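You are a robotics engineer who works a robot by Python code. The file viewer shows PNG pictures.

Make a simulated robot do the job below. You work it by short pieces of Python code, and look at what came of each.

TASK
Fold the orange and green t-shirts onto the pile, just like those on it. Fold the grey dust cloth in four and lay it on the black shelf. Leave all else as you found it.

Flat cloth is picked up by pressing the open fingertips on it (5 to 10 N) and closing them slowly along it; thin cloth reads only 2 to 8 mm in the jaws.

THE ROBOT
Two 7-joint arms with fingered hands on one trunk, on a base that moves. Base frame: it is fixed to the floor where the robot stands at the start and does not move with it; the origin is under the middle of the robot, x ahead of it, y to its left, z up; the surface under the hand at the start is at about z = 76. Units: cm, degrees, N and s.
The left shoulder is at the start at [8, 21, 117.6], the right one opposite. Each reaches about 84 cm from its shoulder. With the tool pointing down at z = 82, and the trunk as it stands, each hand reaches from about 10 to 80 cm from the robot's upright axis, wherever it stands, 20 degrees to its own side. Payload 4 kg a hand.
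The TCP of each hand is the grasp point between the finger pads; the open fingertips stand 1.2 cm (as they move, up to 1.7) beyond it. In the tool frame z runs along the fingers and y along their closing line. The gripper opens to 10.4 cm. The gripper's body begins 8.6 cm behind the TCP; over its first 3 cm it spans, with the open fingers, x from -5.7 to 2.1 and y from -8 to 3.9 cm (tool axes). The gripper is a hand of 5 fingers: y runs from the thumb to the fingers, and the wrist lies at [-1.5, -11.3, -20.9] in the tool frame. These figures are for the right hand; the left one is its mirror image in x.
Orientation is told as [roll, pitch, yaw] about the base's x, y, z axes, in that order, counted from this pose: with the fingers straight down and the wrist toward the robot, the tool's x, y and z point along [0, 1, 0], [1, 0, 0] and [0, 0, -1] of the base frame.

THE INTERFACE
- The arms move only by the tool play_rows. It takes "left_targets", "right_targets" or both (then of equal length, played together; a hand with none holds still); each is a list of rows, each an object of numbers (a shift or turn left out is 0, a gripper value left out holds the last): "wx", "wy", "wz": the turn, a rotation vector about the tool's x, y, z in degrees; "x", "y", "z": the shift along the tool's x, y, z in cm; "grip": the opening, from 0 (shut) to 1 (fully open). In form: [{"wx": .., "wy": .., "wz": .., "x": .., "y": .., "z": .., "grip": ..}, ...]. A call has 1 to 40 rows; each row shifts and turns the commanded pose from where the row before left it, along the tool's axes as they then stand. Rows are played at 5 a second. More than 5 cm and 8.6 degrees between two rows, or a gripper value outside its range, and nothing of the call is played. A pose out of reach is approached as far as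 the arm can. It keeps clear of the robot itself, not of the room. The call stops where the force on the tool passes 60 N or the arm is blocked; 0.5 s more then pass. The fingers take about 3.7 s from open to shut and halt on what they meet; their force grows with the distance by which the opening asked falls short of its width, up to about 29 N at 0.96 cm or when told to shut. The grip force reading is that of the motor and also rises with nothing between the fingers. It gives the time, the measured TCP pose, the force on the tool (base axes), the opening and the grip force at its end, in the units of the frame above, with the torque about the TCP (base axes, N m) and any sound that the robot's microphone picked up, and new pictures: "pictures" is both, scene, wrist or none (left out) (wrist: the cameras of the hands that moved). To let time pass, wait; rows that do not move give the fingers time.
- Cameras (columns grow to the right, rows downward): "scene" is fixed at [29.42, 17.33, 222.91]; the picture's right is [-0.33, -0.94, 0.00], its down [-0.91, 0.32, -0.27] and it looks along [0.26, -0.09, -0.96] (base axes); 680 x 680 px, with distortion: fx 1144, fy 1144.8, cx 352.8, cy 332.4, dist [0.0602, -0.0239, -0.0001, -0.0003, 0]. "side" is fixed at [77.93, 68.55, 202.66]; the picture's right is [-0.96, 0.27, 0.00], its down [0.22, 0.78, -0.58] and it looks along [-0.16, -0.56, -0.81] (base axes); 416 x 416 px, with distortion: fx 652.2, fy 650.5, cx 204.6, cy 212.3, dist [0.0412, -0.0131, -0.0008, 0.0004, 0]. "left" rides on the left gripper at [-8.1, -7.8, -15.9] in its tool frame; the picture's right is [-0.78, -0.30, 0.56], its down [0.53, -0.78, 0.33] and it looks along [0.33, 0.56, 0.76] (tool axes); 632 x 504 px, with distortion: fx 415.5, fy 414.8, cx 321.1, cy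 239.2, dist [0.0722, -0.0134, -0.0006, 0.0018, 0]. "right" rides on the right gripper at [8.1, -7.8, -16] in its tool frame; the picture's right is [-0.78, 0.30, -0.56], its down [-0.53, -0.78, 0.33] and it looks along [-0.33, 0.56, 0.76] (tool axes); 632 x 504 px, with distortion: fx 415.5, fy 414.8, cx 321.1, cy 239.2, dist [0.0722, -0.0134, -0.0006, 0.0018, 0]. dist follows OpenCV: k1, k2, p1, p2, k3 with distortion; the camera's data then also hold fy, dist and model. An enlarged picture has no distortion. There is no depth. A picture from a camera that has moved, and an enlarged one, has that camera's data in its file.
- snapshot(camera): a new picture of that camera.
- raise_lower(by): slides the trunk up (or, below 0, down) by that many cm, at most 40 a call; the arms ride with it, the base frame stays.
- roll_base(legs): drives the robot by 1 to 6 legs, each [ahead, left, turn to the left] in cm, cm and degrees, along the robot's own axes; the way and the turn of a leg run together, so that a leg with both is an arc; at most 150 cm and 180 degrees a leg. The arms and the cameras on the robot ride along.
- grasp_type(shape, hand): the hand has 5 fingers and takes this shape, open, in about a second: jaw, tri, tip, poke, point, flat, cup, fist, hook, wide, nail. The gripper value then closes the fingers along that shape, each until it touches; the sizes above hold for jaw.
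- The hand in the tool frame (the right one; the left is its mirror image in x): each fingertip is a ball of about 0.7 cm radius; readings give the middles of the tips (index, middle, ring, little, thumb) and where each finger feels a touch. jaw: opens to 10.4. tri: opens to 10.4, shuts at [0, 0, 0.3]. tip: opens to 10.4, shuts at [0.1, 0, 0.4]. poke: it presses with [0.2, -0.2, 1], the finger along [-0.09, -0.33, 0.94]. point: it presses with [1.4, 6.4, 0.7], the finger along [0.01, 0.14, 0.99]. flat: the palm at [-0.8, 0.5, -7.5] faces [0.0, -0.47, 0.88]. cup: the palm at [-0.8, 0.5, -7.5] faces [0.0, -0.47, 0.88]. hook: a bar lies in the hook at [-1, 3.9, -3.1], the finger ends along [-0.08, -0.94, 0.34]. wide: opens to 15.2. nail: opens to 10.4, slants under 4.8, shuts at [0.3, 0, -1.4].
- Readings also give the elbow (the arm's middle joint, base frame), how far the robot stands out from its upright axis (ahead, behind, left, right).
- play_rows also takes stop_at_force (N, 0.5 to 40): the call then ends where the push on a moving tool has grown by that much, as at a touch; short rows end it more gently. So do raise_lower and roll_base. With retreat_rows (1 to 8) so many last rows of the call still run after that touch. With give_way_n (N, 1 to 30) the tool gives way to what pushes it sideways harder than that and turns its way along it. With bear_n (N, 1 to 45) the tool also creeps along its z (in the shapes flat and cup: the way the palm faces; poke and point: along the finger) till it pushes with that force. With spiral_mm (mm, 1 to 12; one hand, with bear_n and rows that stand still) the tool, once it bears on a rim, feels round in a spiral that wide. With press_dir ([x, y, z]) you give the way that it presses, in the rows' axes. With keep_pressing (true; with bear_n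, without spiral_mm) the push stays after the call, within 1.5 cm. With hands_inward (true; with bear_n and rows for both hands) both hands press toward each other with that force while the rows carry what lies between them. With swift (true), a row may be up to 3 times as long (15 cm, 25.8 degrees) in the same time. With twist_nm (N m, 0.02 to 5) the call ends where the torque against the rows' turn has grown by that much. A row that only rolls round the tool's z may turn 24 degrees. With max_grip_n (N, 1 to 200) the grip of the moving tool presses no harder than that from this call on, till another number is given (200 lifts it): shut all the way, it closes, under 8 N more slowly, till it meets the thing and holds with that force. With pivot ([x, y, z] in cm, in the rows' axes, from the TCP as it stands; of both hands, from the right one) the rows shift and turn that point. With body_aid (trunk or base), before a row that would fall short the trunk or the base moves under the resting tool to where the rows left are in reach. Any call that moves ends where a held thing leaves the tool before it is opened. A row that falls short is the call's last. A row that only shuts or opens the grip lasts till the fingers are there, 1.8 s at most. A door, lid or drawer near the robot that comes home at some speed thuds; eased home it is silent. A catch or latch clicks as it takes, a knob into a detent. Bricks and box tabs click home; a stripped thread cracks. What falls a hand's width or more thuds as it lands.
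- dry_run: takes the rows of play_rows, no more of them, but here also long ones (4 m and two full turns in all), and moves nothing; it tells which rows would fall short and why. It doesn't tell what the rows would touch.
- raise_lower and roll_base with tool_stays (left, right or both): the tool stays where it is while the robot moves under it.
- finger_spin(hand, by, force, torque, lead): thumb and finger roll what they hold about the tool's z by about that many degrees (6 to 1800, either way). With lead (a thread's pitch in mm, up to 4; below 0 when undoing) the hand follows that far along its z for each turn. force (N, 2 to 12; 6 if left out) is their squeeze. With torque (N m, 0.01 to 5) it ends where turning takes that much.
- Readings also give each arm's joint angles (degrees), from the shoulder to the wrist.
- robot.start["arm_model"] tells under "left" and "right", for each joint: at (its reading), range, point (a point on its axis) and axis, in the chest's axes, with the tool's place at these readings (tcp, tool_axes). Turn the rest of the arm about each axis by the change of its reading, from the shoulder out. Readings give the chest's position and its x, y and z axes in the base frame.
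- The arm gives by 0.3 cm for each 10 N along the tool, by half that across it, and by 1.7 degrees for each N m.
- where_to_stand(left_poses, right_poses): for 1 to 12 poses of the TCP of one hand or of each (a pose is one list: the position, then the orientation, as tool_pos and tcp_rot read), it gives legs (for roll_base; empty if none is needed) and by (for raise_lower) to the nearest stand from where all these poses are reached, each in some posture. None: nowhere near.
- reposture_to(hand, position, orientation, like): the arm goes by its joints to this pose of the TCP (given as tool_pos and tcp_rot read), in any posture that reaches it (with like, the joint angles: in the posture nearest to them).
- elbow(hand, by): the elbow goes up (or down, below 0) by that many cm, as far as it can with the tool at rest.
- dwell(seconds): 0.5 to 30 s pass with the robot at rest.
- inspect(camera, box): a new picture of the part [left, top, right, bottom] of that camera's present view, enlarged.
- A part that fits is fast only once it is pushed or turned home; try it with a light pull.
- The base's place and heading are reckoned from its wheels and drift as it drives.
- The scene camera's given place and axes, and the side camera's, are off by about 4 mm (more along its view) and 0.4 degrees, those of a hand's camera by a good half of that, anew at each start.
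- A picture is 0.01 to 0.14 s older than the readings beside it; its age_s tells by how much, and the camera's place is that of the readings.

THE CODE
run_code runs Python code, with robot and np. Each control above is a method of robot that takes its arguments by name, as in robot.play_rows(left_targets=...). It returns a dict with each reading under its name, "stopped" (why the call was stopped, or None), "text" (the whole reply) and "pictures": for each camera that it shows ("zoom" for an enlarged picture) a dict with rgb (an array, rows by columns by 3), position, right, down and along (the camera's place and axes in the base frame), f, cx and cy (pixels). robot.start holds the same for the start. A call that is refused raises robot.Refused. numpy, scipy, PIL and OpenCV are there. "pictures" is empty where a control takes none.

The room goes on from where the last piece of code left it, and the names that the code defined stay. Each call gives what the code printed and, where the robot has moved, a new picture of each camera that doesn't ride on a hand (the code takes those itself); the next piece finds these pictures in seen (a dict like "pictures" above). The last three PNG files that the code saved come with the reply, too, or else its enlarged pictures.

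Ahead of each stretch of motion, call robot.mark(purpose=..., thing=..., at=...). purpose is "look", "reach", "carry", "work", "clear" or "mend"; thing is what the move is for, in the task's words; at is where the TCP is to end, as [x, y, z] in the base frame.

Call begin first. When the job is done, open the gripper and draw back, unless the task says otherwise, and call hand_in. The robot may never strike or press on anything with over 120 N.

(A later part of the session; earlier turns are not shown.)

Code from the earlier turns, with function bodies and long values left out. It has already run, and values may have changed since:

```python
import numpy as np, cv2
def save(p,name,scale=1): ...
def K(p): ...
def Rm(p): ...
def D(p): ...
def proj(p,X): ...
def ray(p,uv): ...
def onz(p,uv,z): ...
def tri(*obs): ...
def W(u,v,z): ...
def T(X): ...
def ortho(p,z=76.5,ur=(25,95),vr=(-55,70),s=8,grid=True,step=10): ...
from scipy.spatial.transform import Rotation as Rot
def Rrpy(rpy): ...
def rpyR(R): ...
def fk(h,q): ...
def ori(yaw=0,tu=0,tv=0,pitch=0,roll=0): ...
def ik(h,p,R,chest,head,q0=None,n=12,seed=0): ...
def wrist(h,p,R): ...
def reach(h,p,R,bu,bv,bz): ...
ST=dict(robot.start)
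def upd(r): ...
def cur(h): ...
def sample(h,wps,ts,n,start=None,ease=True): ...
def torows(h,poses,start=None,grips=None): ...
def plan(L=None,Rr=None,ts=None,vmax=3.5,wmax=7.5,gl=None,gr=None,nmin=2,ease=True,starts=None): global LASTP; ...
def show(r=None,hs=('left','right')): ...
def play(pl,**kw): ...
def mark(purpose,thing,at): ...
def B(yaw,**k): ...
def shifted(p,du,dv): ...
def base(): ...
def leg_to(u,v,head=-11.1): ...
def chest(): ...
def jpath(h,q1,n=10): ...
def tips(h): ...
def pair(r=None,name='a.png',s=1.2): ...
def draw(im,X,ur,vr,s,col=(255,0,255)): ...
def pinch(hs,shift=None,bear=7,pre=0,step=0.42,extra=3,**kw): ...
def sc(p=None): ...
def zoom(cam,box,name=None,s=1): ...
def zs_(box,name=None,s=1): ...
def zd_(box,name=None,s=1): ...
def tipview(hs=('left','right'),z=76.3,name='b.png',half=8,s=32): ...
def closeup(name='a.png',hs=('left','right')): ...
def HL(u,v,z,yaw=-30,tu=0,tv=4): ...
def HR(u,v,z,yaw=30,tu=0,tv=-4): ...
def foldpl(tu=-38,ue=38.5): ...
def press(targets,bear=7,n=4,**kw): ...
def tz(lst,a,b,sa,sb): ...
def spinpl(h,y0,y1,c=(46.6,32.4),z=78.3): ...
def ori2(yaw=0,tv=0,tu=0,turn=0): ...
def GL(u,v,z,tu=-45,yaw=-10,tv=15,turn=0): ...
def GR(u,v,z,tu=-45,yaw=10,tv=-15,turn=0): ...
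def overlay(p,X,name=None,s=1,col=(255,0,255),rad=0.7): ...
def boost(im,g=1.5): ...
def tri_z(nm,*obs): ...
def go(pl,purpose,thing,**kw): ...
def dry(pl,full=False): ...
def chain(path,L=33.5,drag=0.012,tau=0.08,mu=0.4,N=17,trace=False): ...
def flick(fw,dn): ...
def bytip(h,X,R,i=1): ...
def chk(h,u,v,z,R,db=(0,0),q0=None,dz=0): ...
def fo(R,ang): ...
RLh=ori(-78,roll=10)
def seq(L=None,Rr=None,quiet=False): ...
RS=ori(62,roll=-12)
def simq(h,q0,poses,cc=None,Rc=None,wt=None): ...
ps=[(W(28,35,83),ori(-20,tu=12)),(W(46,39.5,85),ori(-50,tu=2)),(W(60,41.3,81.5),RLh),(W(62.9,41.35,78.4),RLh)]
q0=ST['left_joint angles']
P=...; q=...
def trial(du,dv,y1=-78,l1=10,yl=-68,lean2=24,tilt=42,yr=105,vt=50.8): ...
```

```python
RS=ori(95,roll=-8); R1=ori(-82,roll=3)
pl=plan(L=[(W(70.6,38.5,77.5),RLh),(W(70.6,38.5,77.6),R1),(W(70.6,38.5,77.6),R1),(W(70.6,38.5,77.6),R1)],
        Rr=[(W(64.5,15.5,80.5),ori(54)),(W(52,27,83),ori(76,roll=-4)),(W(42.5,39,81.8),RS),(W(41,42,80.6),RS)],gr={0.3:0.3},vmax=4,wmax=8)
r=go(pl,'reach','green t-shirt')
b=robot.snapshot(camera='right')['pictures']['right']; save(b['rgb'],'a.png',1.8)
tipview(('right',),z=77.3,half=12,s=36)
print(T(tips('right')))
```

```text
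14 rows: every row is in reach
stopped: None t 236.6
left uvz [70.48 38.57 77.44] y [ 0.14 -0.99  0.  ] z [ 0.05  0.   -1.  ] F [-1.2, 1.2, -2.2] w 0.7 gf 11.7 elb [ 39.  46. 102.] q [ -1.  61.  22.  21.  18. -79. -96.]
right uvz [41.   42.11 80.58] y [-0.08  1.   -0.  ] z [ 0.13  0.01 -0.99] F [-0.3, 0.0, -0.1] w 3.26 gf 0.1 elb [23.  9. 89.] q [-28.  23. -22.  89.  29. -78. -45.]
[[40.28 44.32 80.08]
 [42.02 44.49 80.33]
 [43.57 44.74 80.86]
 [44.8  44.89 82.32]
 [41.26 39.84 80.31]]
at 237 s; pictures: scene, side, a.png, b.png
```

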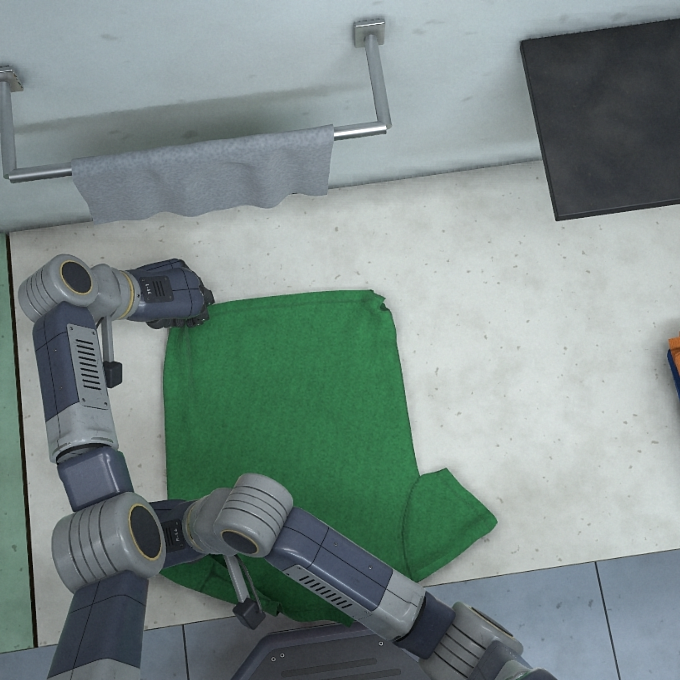

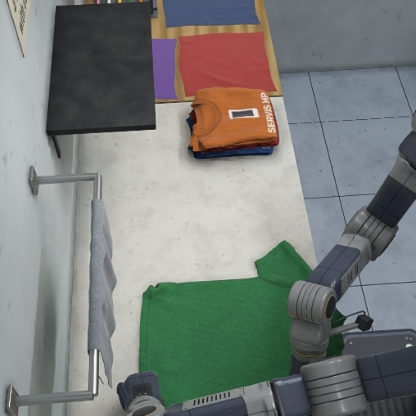

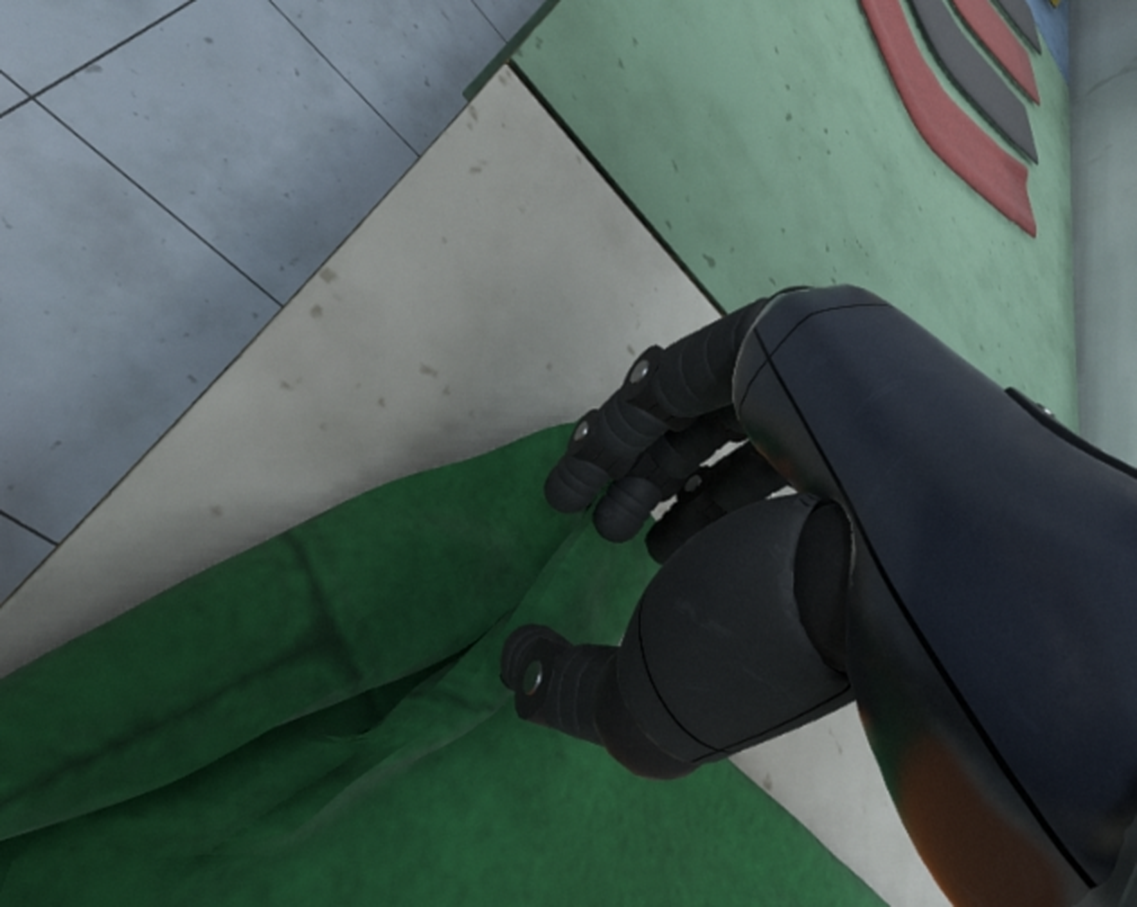

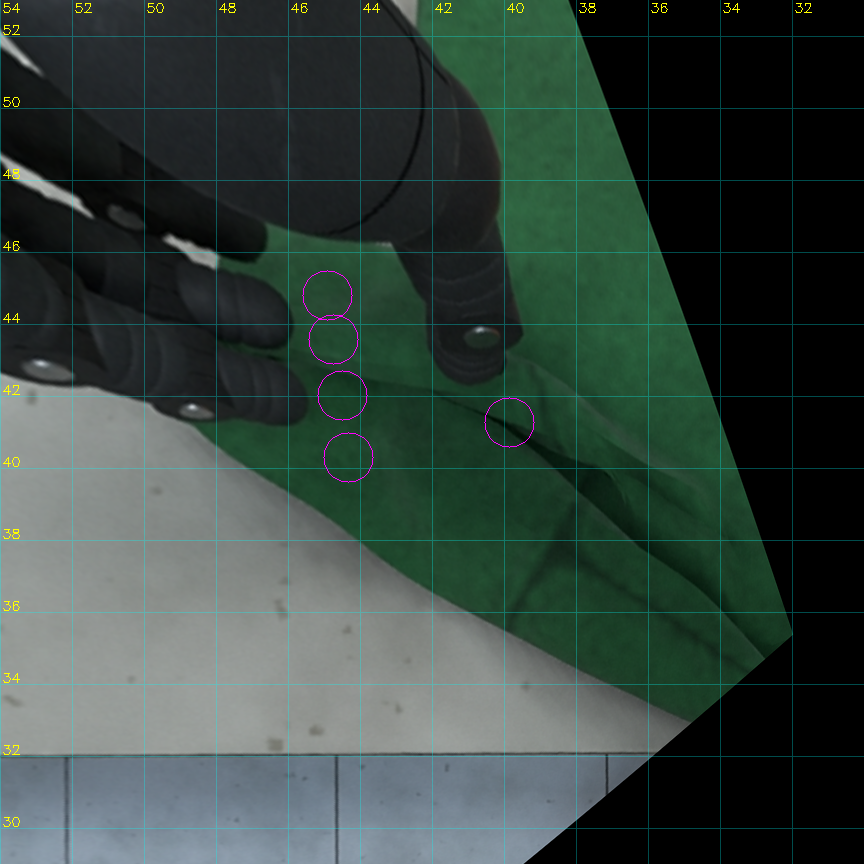

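```python
pl=plan(Rr=[(W(40.5,40.3,79.3),RS),(W(40.0,40.3,77.95),RS),(W(37.5,41.5,77.85),RS),(W(33.0,43.8,77.8),RS)],vmax=1.3)
r=go(pl,'work','green t-shirt')
b=robot.snapshot(camera='right')['pictures']['right']; save(b['rgb'],'a.png',1.8)
tipview(('right',),z=76.8,half=13,s=34)
print(T(tips('right')))
```

```text
13 rows: every row is in reach
stopped: None t 239.5
right uvz [32.95 43.76 77.8 ] y [-0.08  1.   -0.01] z [ 0.14  0.01 -0.99] F [-0.3, -0.9, 0.4] w 3.26 gf 0.1 elb [19.  8. 88.] q [-34.  14. -27.  94.  21. -72. -36.]
[[32.24 45.97 77.29]
 [33.97 46.14 77.55]
 [35.52 46.39 78.09]
 [36.74 46.55 79.56]
 [33.24 41.34 77.48]]
at 240 s; pictures: scene, side, a.png, b.png
```

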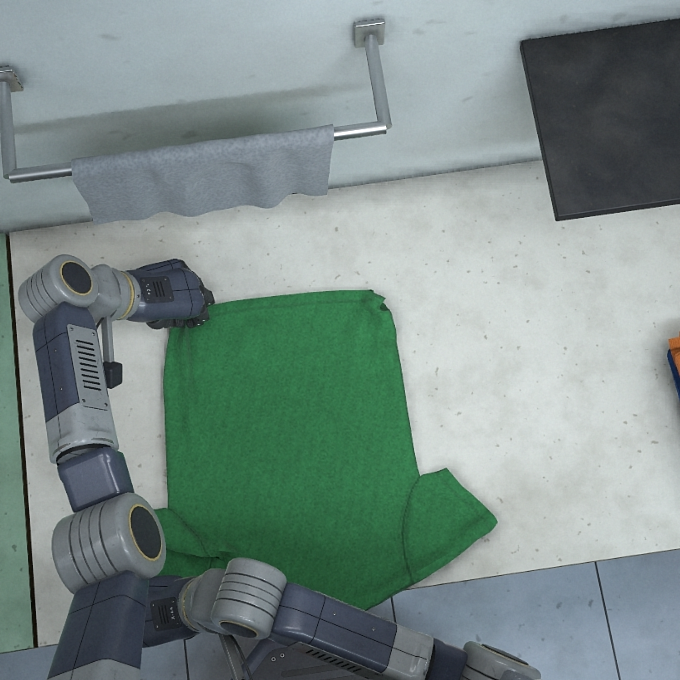

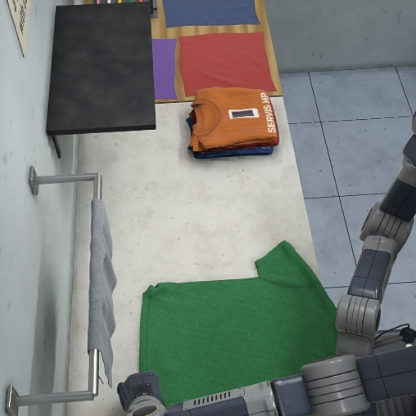

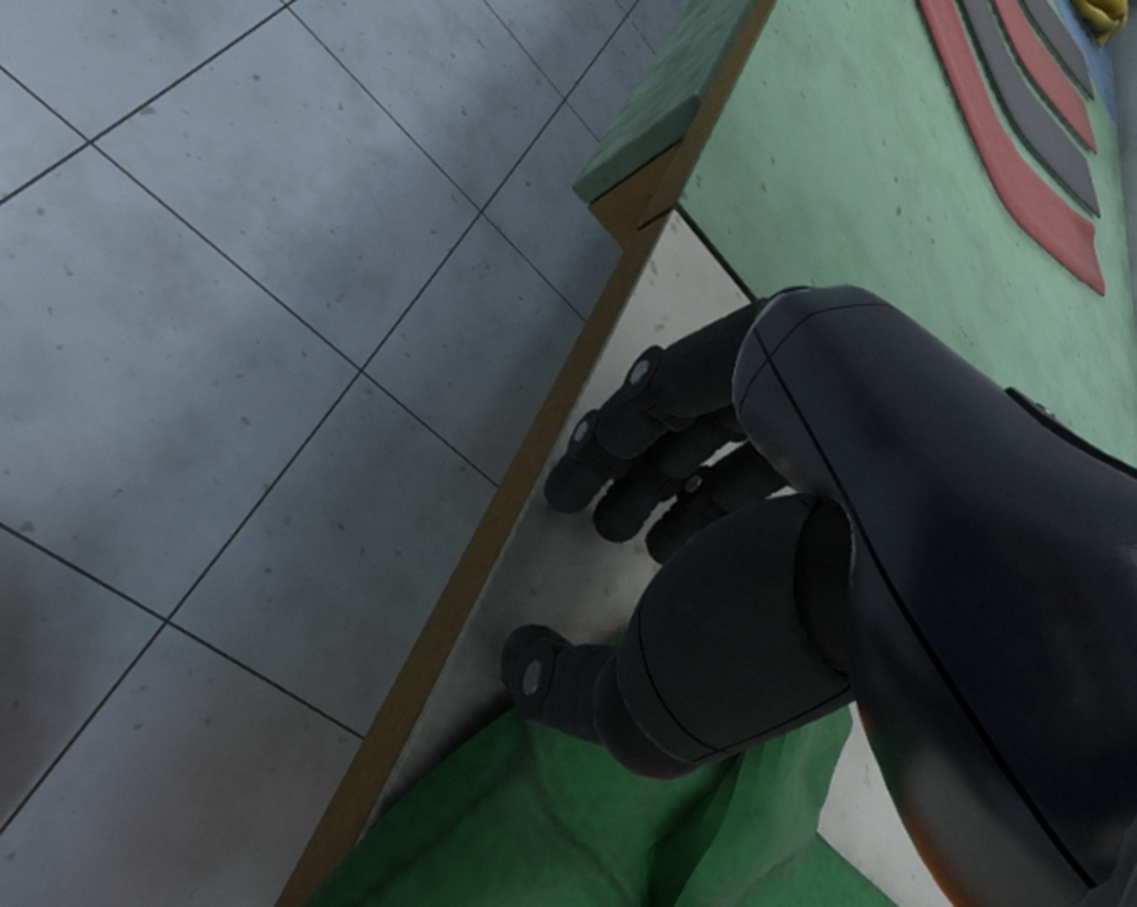

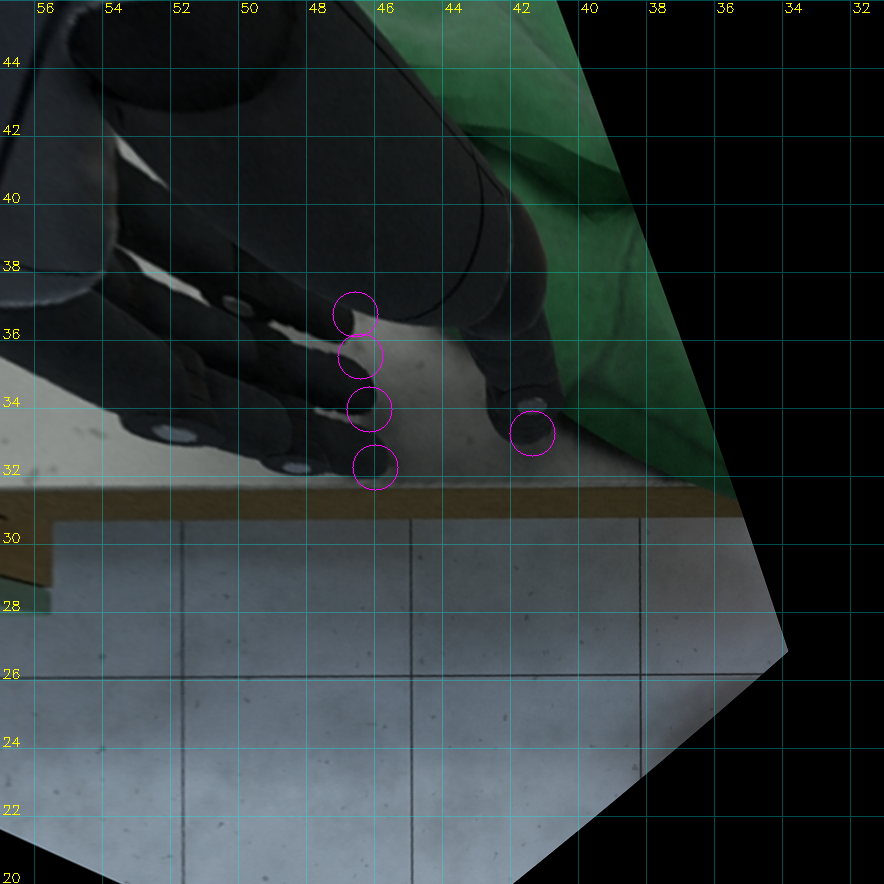

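```python
Rn=ori(105)
pl=plan(Rr=[(W(34.5,44,80.3),ori(98,roll=-6)),(W(39,44.5,81),ori(102,roll=-3)),(W(43,45.5,80.6),Rn)],vmax=2.5)
r=go(pl,'reach','green t-shirt')
b=robot.snapshot(camera='right')['pictures']['right']; save(b['rgb'],'a.png',1.8)
tipview(('right',),z=76.8,half=12,s=36)
print(T(tips('right')))
```

```text
6 rows: every row is in reach
stopped: None t 241.1
right uvz [43.07 45.55 80.58] y [-0.26  0.96  0.  ] z [-0.  0. -1.] F [-2.1, -0.7, -0.6] w 3.26 gf 0.0 elb [29. 13. 93.] q [-30.  38. -21.  68.  43. -82. -55.]
[[41.9  47.58 80.17]
 [43.59 48.07 80.19]
 [45.12 48.6  80.5 ]
 [46.49 49.03 81.79]
 [43.75 43.21 80.23]]
at 241 s; pictures: scene, side, a.png, b.png
```

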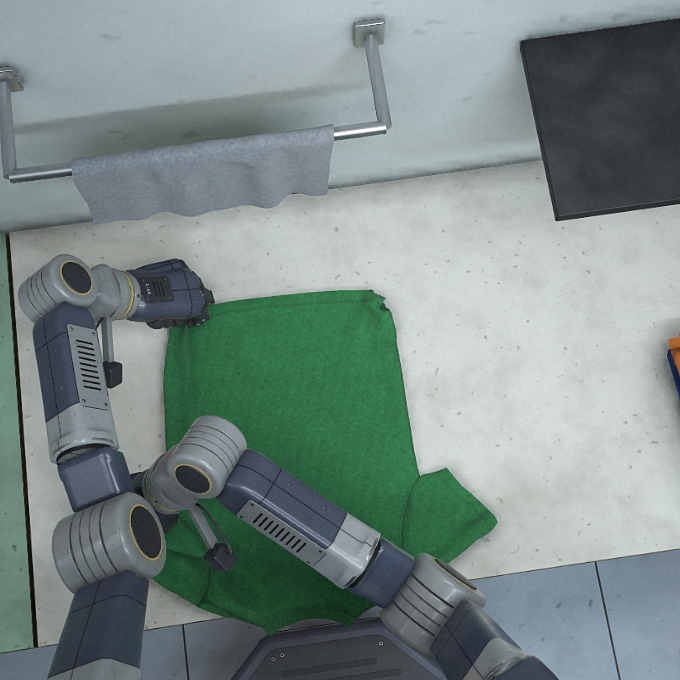

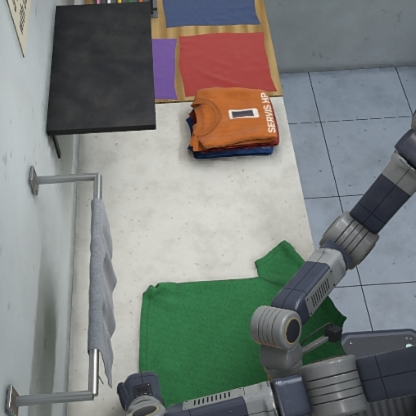

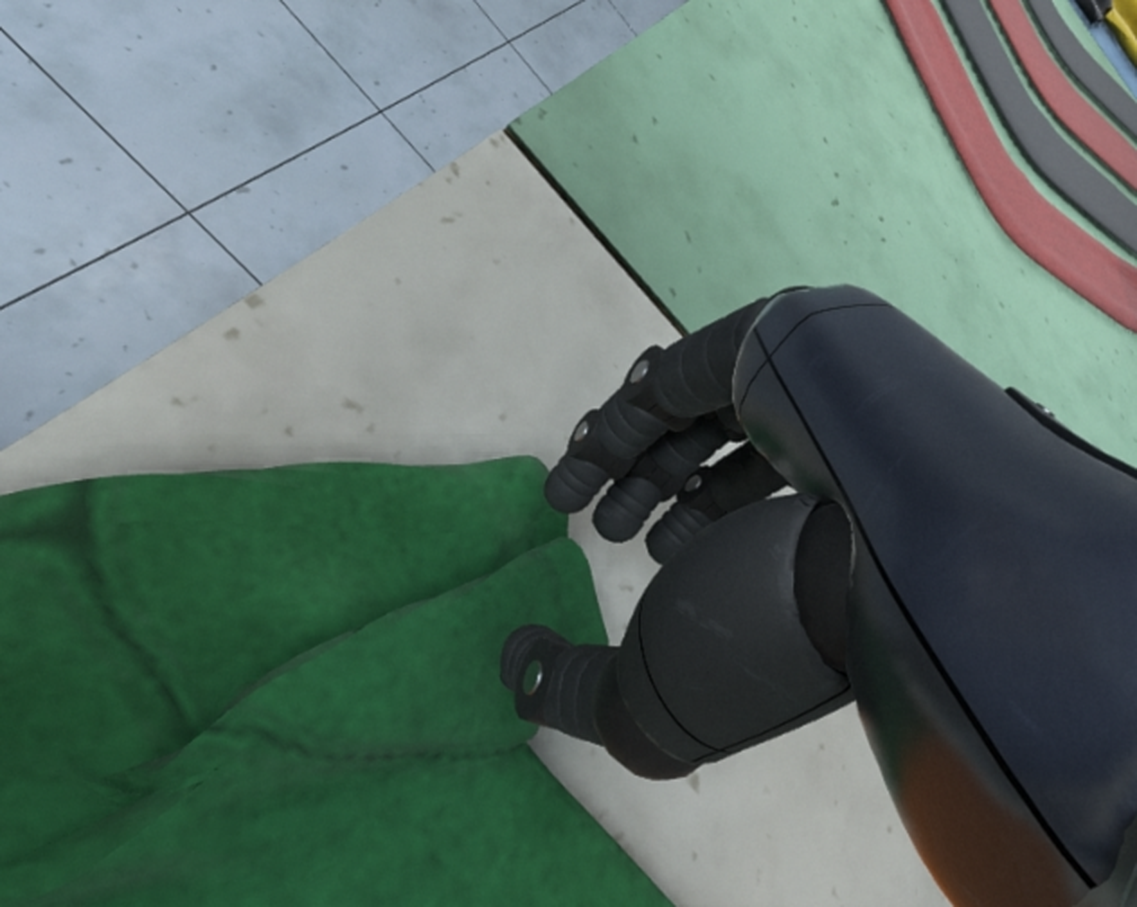

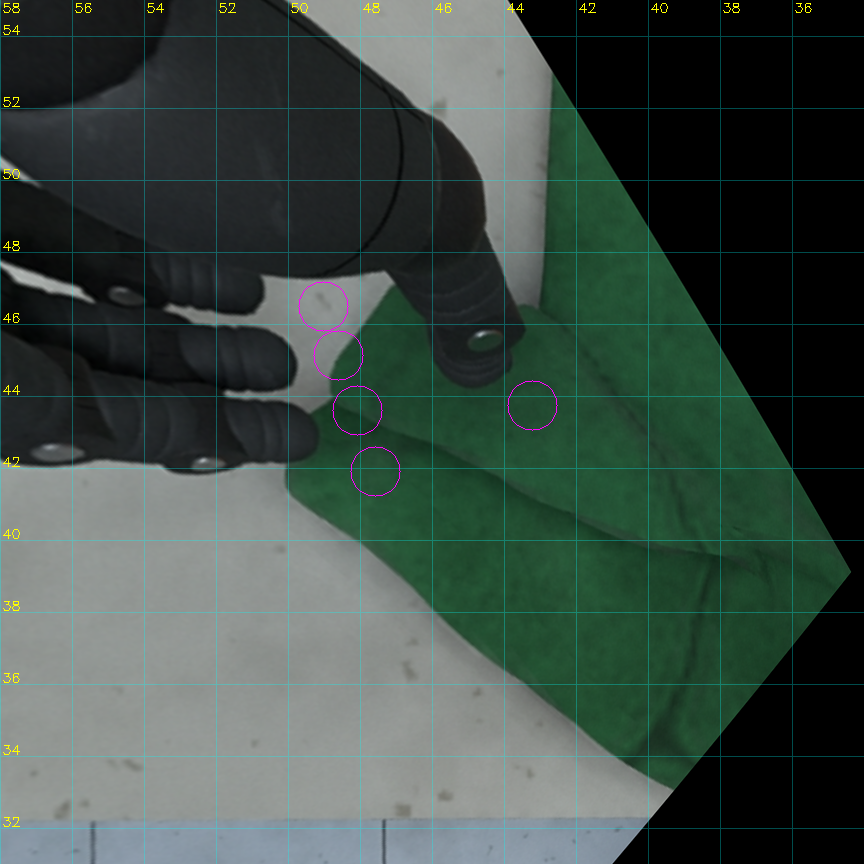

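```python
Rn=ori(78,roll=-6)
pl=plan(Rr=[(W(41.4,46.3,79.6),ori(86,roll=-4)),(W(40.8,46.75,78.5),Rn)],vmax=2.5,gr={0:0.28})
r=go(pl,'reach','green t-shirt')
b=robot.snapshot(camera='right')['pictures']['right']; save(b['rgb'],'a.png',1.8)
tipview(('right',),z=76.8,half=8,s=50)
print(T(tips('right')))
```

```text
5 rows: right hand would fall short: row 3, 4, 5 (row 3: the arm would meet the other arm; short by 0.5 cm and 4.0 degrees; the last pose is in reach with the trunk moved by 5.0 cm; with body_aid the robot looks for a place from which the rows are in reach)
Traceback (most recent call last):
  File "code116", line 3, in <module>
    r=go(pl,'reach','green t-shirt')
  File "code72", line 5, in go
    if 'every row' not in r['text']: raise RuntimeError('not in reach')
                                     ^^^^^^^^^^^^^^^^^^^^^^^^^^^^^^^^^^
RuntimeError: not in reach
at 241 s; pictures: scene, side
```

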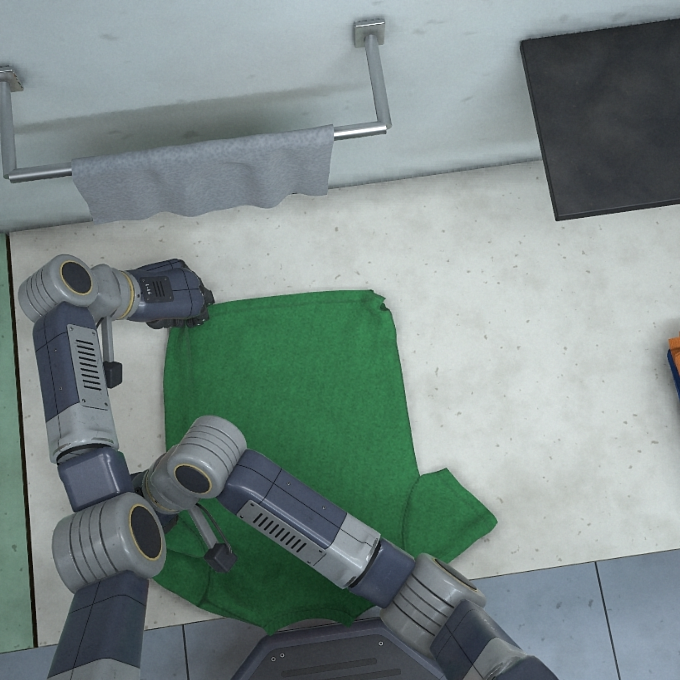

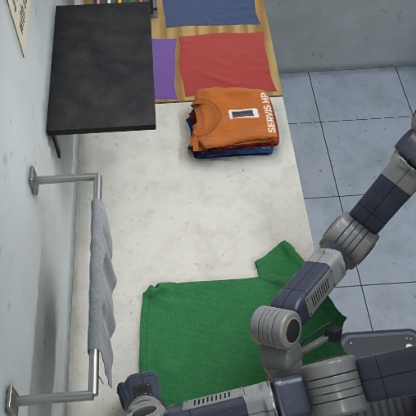

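```python
for yaw in (80,85,90,95):
  for ro in (-6,0,6):
    R=ori(yaw,roll=ro)
    pl=plan(Rr=[(W(41.4,46.3,79.4),ori((yaw+105)/2,roll=ro/2)),(W(40.7,46.9,78.3),R),(W(40.7,46.9,77.2),R)],vmax=2.5)
    t=robot.dry_run(**pl)['text'].split('\n')[0]; print(yaw,ro,t[:140])
```

```text
80 -6 right hand would fall short: row 3, 4 (row 3: the arm would meet the other arm; short by 0.8 cm and 7.0 degrees; another posture of the arm 
80 0 right hand would fall short: row 4 (row 4: the arm would meet the other arm; short by 0.7 cm and 6.0 degrees; another posture of the arm rea
80 6 every row is in reach
85 -6 right hand would fall short: row 2, 3 (row 2: the arm would meet the other arm; short by 0.3 cm and 2.0 degrees; another posture of the arm 
85 0 right hand would fall short: row 3 (row 3: the arm would meet the other arm; short by 0.5 cm and 4.0 degrees; another posture of the arm rea
85 6 every row is in reach
90 -6 right hand would fall short: row 2, 3 (row 2: the arm would meet the other arm; short by 0.3 cm and 1.0 degrees; another posture of the arm 
90 0 every row is in reach
90 6 every row is in reach
95 -6 right hand would fall short: row 2 (row 2: the arm would meet the other arm; short by 1.1 cm and 4.0 degrees; another posture of the arm rea
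95 0 every row is in reach
95 6 every row is in reach
at 241 s; pictures: scene, side
```

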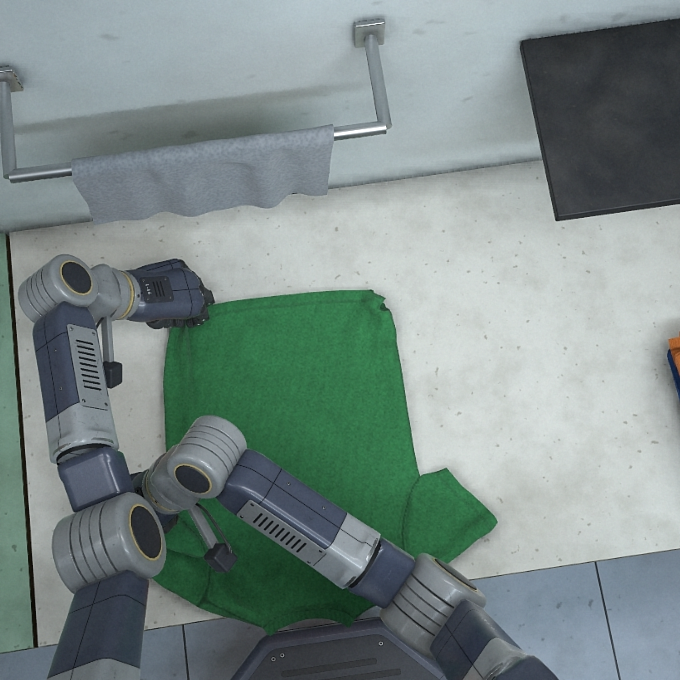

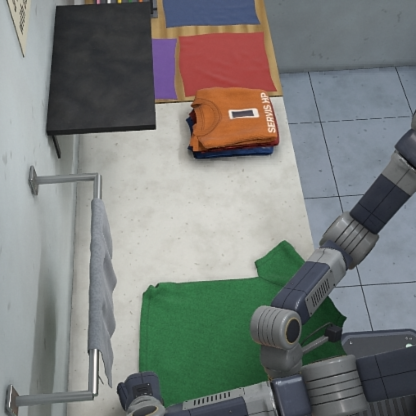

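```python
Rn=ori(86,roll=5)
pl=plan(Rr=[(W(41.6,46.2,79.5),ori(95,roll=3)),(W(40.9,46.7,78.5),Rn)],vmax=2.5,gr={0:0.27})
r=go(pl,'reach','green t-shirt')
b=robot.snapshot(camera='right')['pictures']['right']; save(b['rgb'],'a.png',1.8)
tipview(('right',),z=76.8,half=8,s=50)
print(T(tips('right')))
```

```text
4 rows: every row is in reach
stopped: None t 242.4
right uvz [40.9  46.71 78.49] y [0.07 1.   0.  ] z [-0.09  0.01 -1.  ] F [-0.8, 1.1, 0.4] w 2.68 gf 0.0 elb [26. 12. 91.] q [-33.  31. -20.  73.  34. -74. -33.]
[[40.35 48.85 78.17]
 [42.15 48.79 77.98]
 [43.92 48.73 78.17]
 [45.39 48.7  79.28]
 [40.72 44.54 78.18]]
at 242 s; pictures: scene, side, a.png, b.png
```

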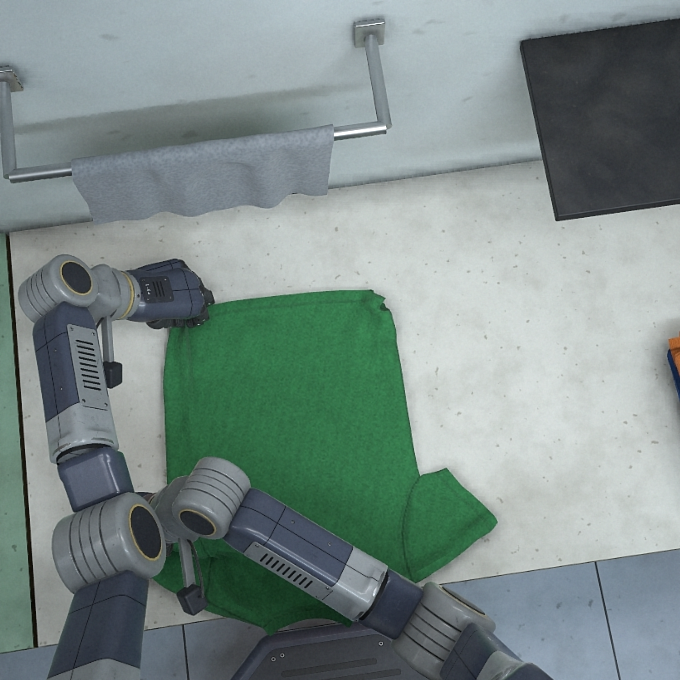

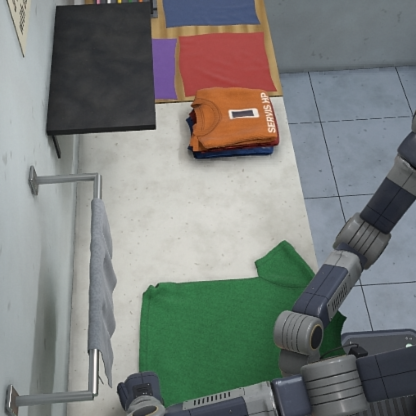

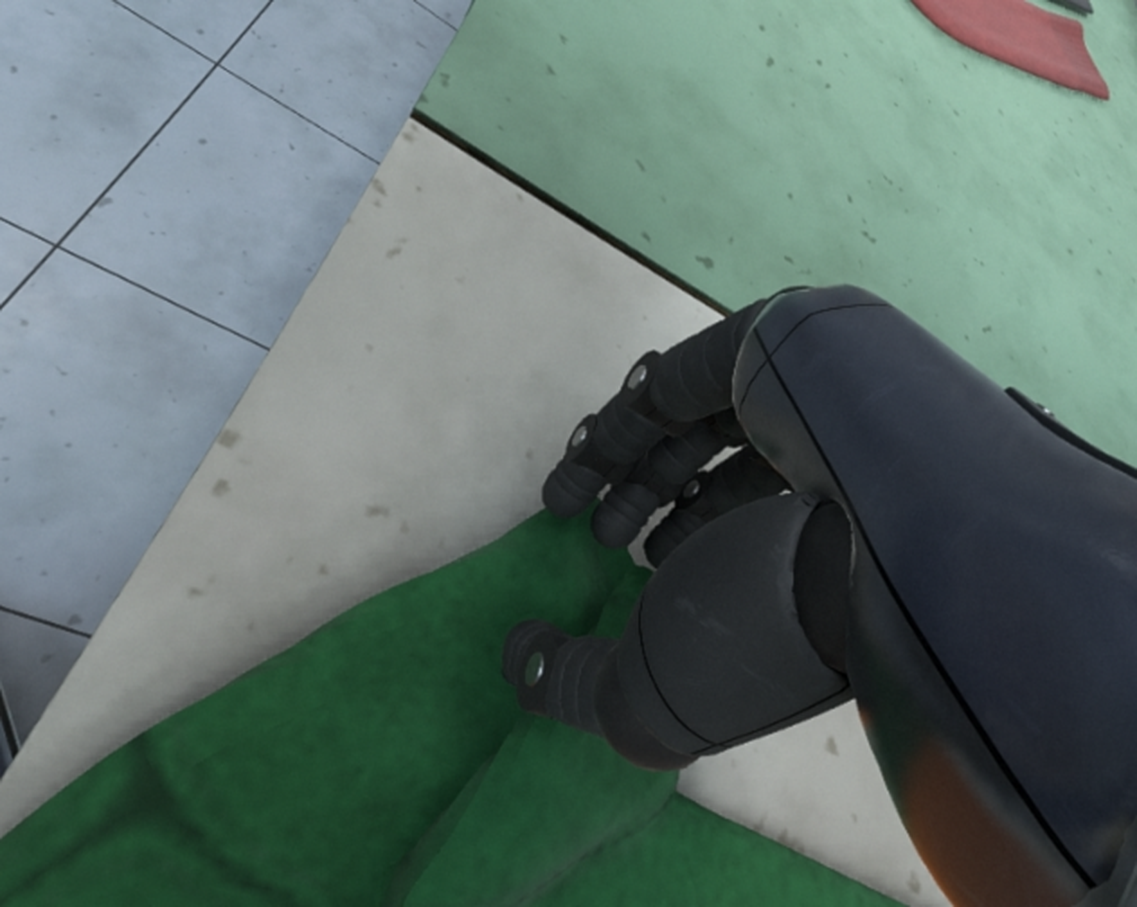

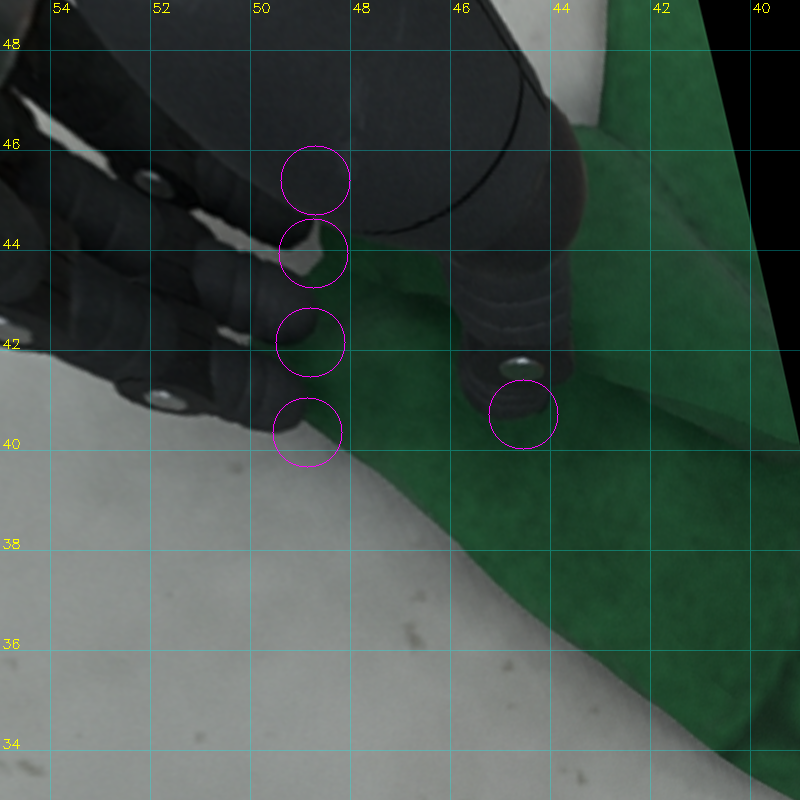

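```python
mark('reach','green t-shirt',W(41.1,45.9,77.3))
r=press({'right':W(41.25,46.3,77.7)},bear=7,n=3,max_grip_n=12)
r=pinch(['right'],{'right':-0.5},max_grip_n=12)
b=robot.snapshot(camera='right')['pictures']['right']; save(b['rgb'],'a.png',1.8)
```

```text
stopped: None t 243.9
right uvz [41.13 46.4  77.41] y [0.07 1.   0.01] z [-0.08  0.01 -1.  ] F [-2.3, 2.9, 8.4] w 2.9 gf 0.0 elb [25. 12. 91.] q [-32.  30. -20.  72.  35. -72. -35.]
stopped: None t 246.8
right uvz [41.19 45.93 77.27] y [0.07 1.   0.01] z [-0.08  0.01 -1.  ] F [-1.7, 3.0, 5.8] w 1.08 gf 11.3 elb [25. 11. 90.] q [-32.  29. -20.  73.  35. -72. -36.]
right [[0.48, 1.12, 0.31], [-1.07, 1.0, 0.2], [-2.77, 0.95, -0.01], [-4.28, 1.12, -1.25], [0.0, -0.21, 0.04]] {}
at 247 s; pictures: scene, side, a.png
```

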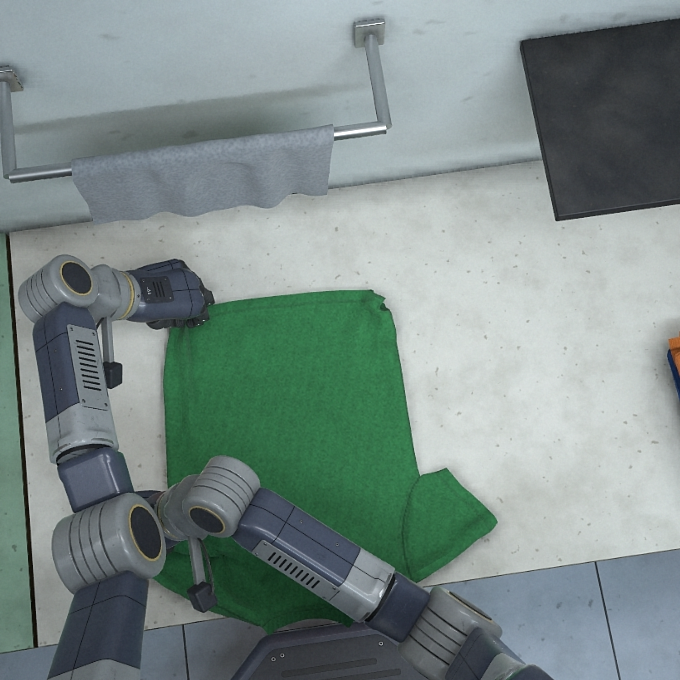

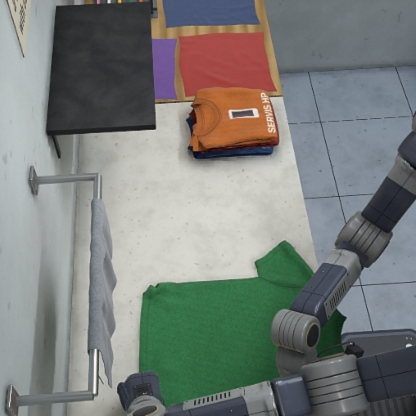

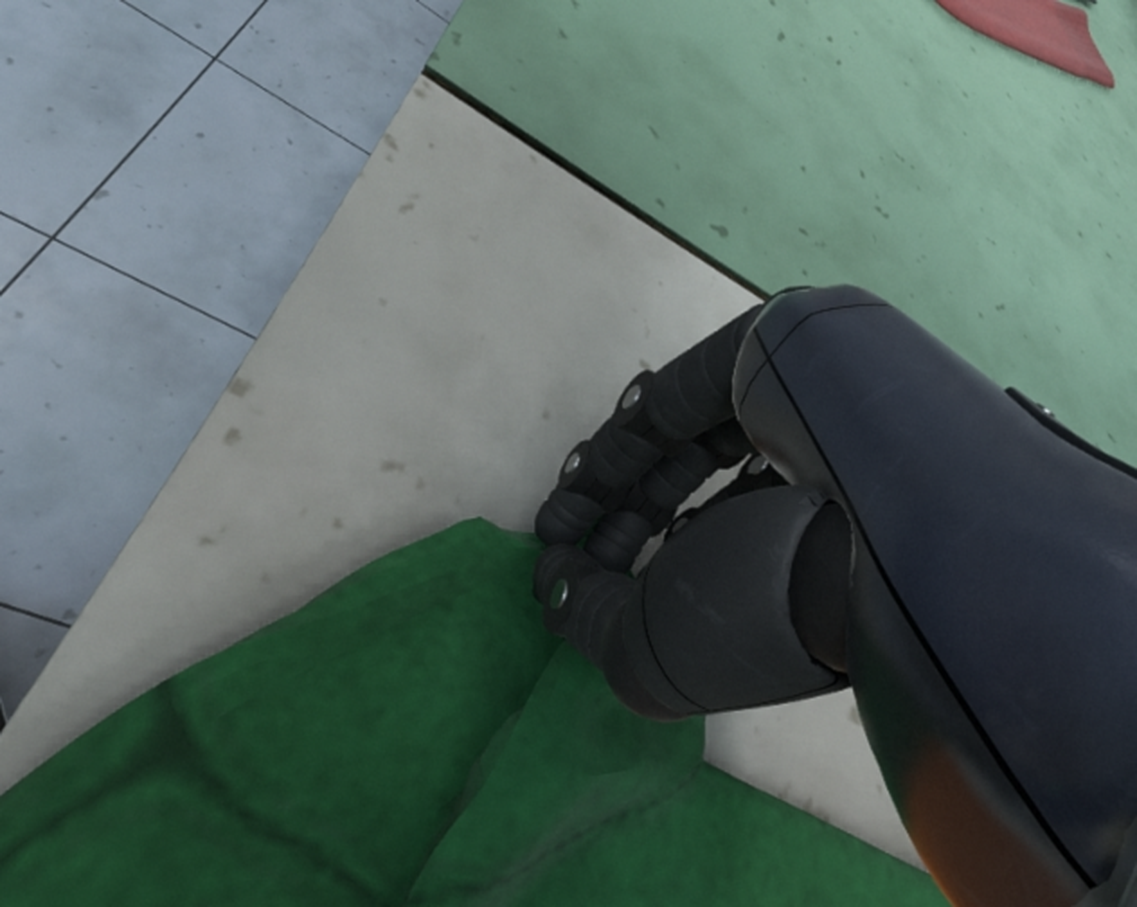

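```python
z=zoom('right',[240,240,400,400],'a.png',1.8)
print(r['text'][-900:])
```

```text
0.01, -0.46, 0.12]]
left_joint angles: [-1.2, 61.3, 22.5, 20.6, 17.9, -79.0, -96.3]
left_elbow: [47.4, 37.4, 101.6]
right_tool_pos: [49.26, 37.14, 77.27]
right_tcp_rot: [4.8, -0.5, 75.1]
right_contact_force: [-1.7, 3.0, 5.8]
right_mean force: [-1.77, 3.37, 7.52]
right_torque: [-0.03, -0.26, -0.16]
right_grip_width: 1.08
right_finger_force: 11.3
right_shape: jaw
right_fingertips: [[0.48, 1.12, 0.31], [-1.07, 1.0, 0.2], [-2.77, 0.95, -0.01], [-4.28, 1.12, -1.25], [0.0, -0.21, 0.04]]
right_joint angles: [-31.8, 29.1, -19.5, 73.1, 34.9, -72.3, -35.7]
right_elbow: [26.9, 6.4, 90.5]
right joints allow a turn about the tool's z of: [70.0, -70.0]
trunk travel left (down, up): [-55.1, 28.9]
robot x, y, heading: [10.52, 24.65, -11.3]
stands out: [71.0, 27.0, 30.0, 30.0]
chest position: [11.12, 24.63, 117.65]
chest axes: [[0.9806, -0.1958, -0.0024], [0.1958, 0.9806, -0.0007], [0.0025, 0.0002, 1.0]]
at 247 s; pictures: a.png
```

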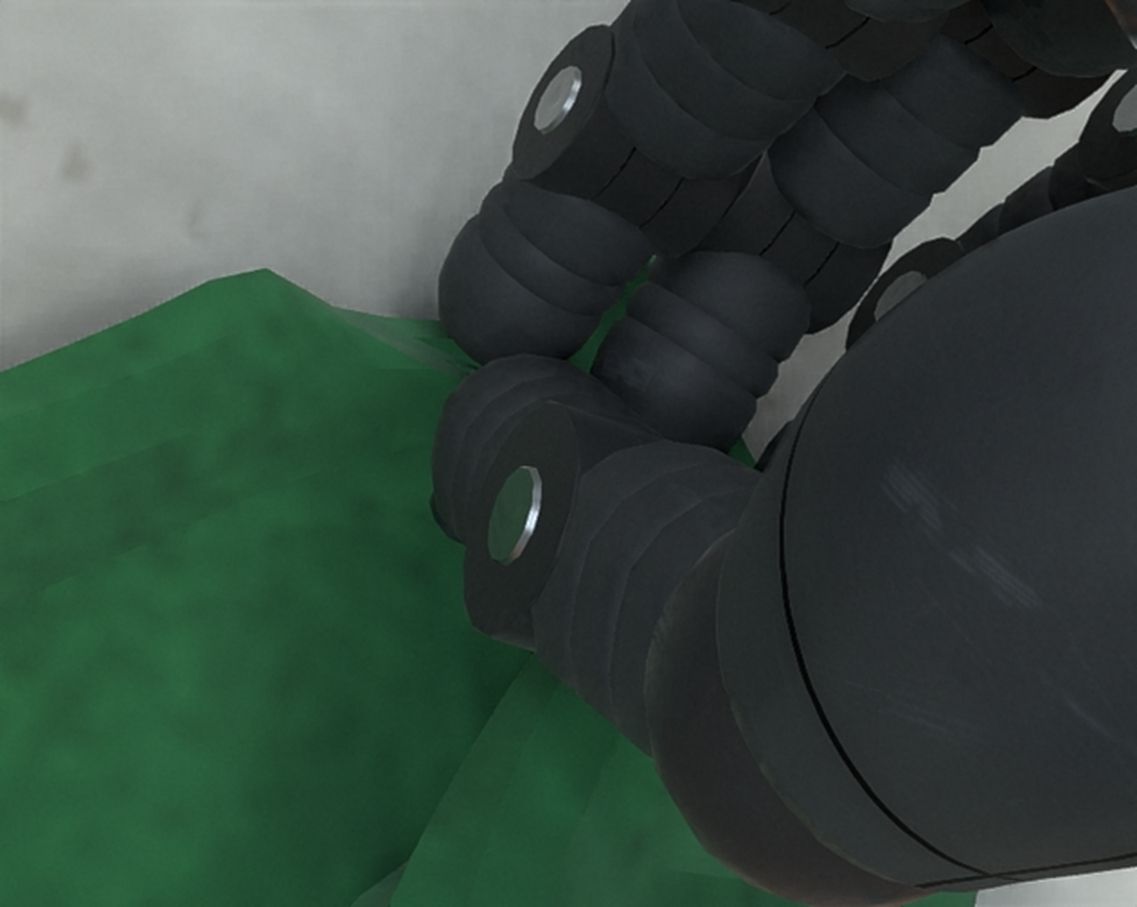

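```python
R2=ori(-74,roll=20); Rn2=ori(90)
pl=plan(L=[(W(70.5,38.3,78.3),fo(ori(-80,roll=7),2)),(W(70.5,36.6,80.3),fo(R2,16))],
        Rr=[(W(40.6,43.6,81.3),fo(ori(88,roll=4),10)),(W(39.8,37.0,85.8),fo(Rn2,21))],vmax=2.2,wmax=5)
r=go(pl,'work','green t-shirt')
pair()
```

```text
9 rows: every row is in reach
stopped: None t 250.2
left uvz [70.59 36.56 80.33] y [ 0.27 -0.93 -0.27] z [ 0.33  0.35 -0.88] F [-0.5, 1.2, -1.5] w 0.7 gf 12.0 elb [33. 45. 95.] q [ -6.  44.  -4.  58.  15. -73. -76.]
right uvz [39.72 36.86 85.49] y [0.   0.94 0.35] z [-0.    0.35 -0.94] F [0.1, -0.1, 1.3] w 0.99 gf 12.1 elb [17.  6. 88.] q [-17.  11. -11. 102.  51. -80. -55.]
at 250 s; pictures: scene, side, a.png
```

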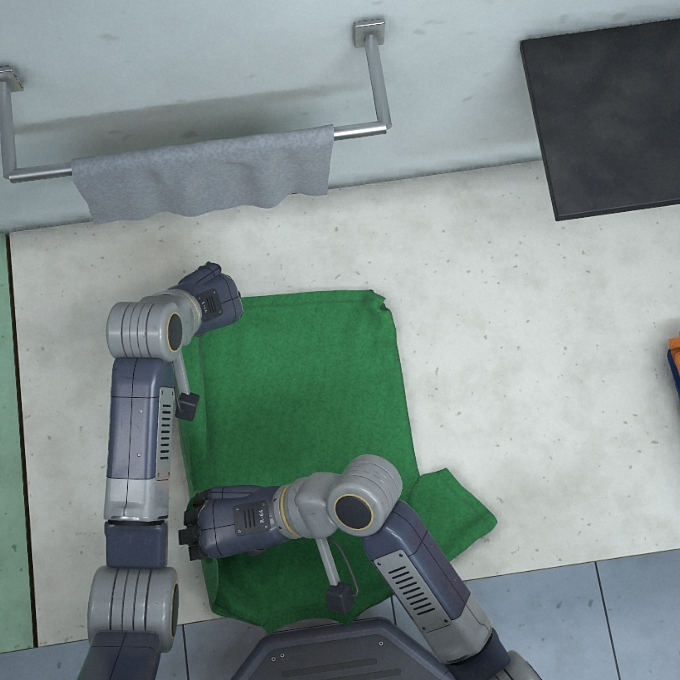

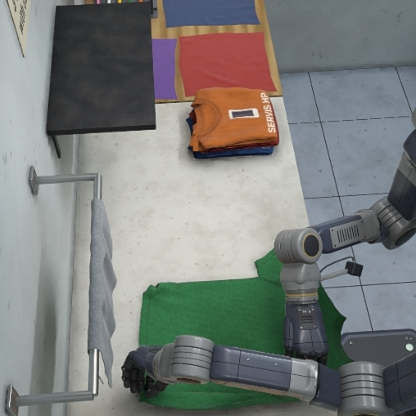

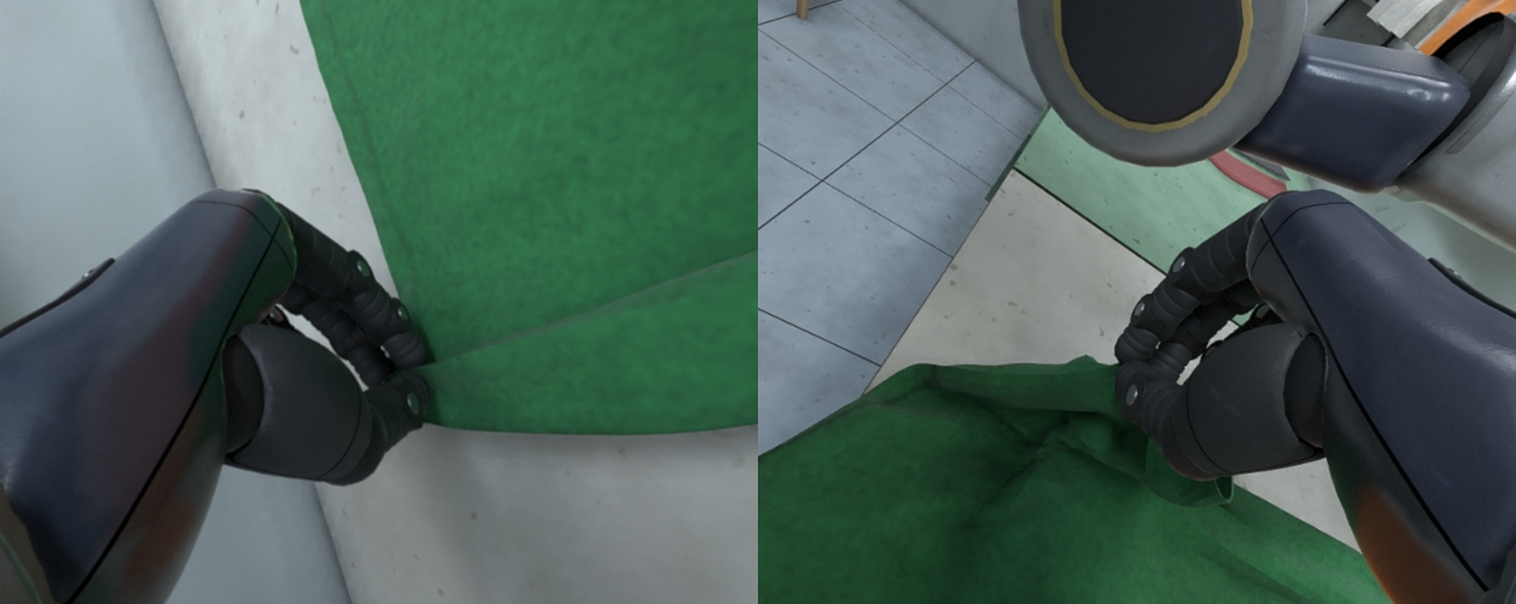

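```python
pl=plan(L=[(W(70.5,34.4,80.4),fo(R2,33)),(W(70.5,32.5,79.2),fo(R2,48))],
        Rr=[(W(39.4,29.5,85.3),fo(Rn2,32)),(W(39.2,23.6,80.4),fo(Rn2,42))],vmax=2.4,wmax=5)
r=go(pl,'work','green t-shirt')
pair()
p=zs_([100,260,520,660]); save(ortho(p,77.3,(24,78),(-4,56),16,step=5),'b.png')
```

```text
9 rows: every row is in reach
stopped: None t 253.3
left uvz [70.46 32.47 79.24] y [ 0.28 -0.65 -0.71] z [ 0.33  0.76 -0.56] F [0.5, 1.2, -1.9] w 0.7 gf 11.5 elb [36. 40. 99.] q [-20.  54. -18.  36. -10. -74. -57.]
right uvz [39.2  23.65 80.35] y [0.   0.74 0.67] z [ 0.    0.67 -0.74] F [0.0, -0.2, 0.9] w 0.22 gf 12.3 elb [11.  6. 88.] q [  2.  -2.   6.  90.  79. -97. -94.]
at 254 s; pictures: scene, side, a.png, b.png
```

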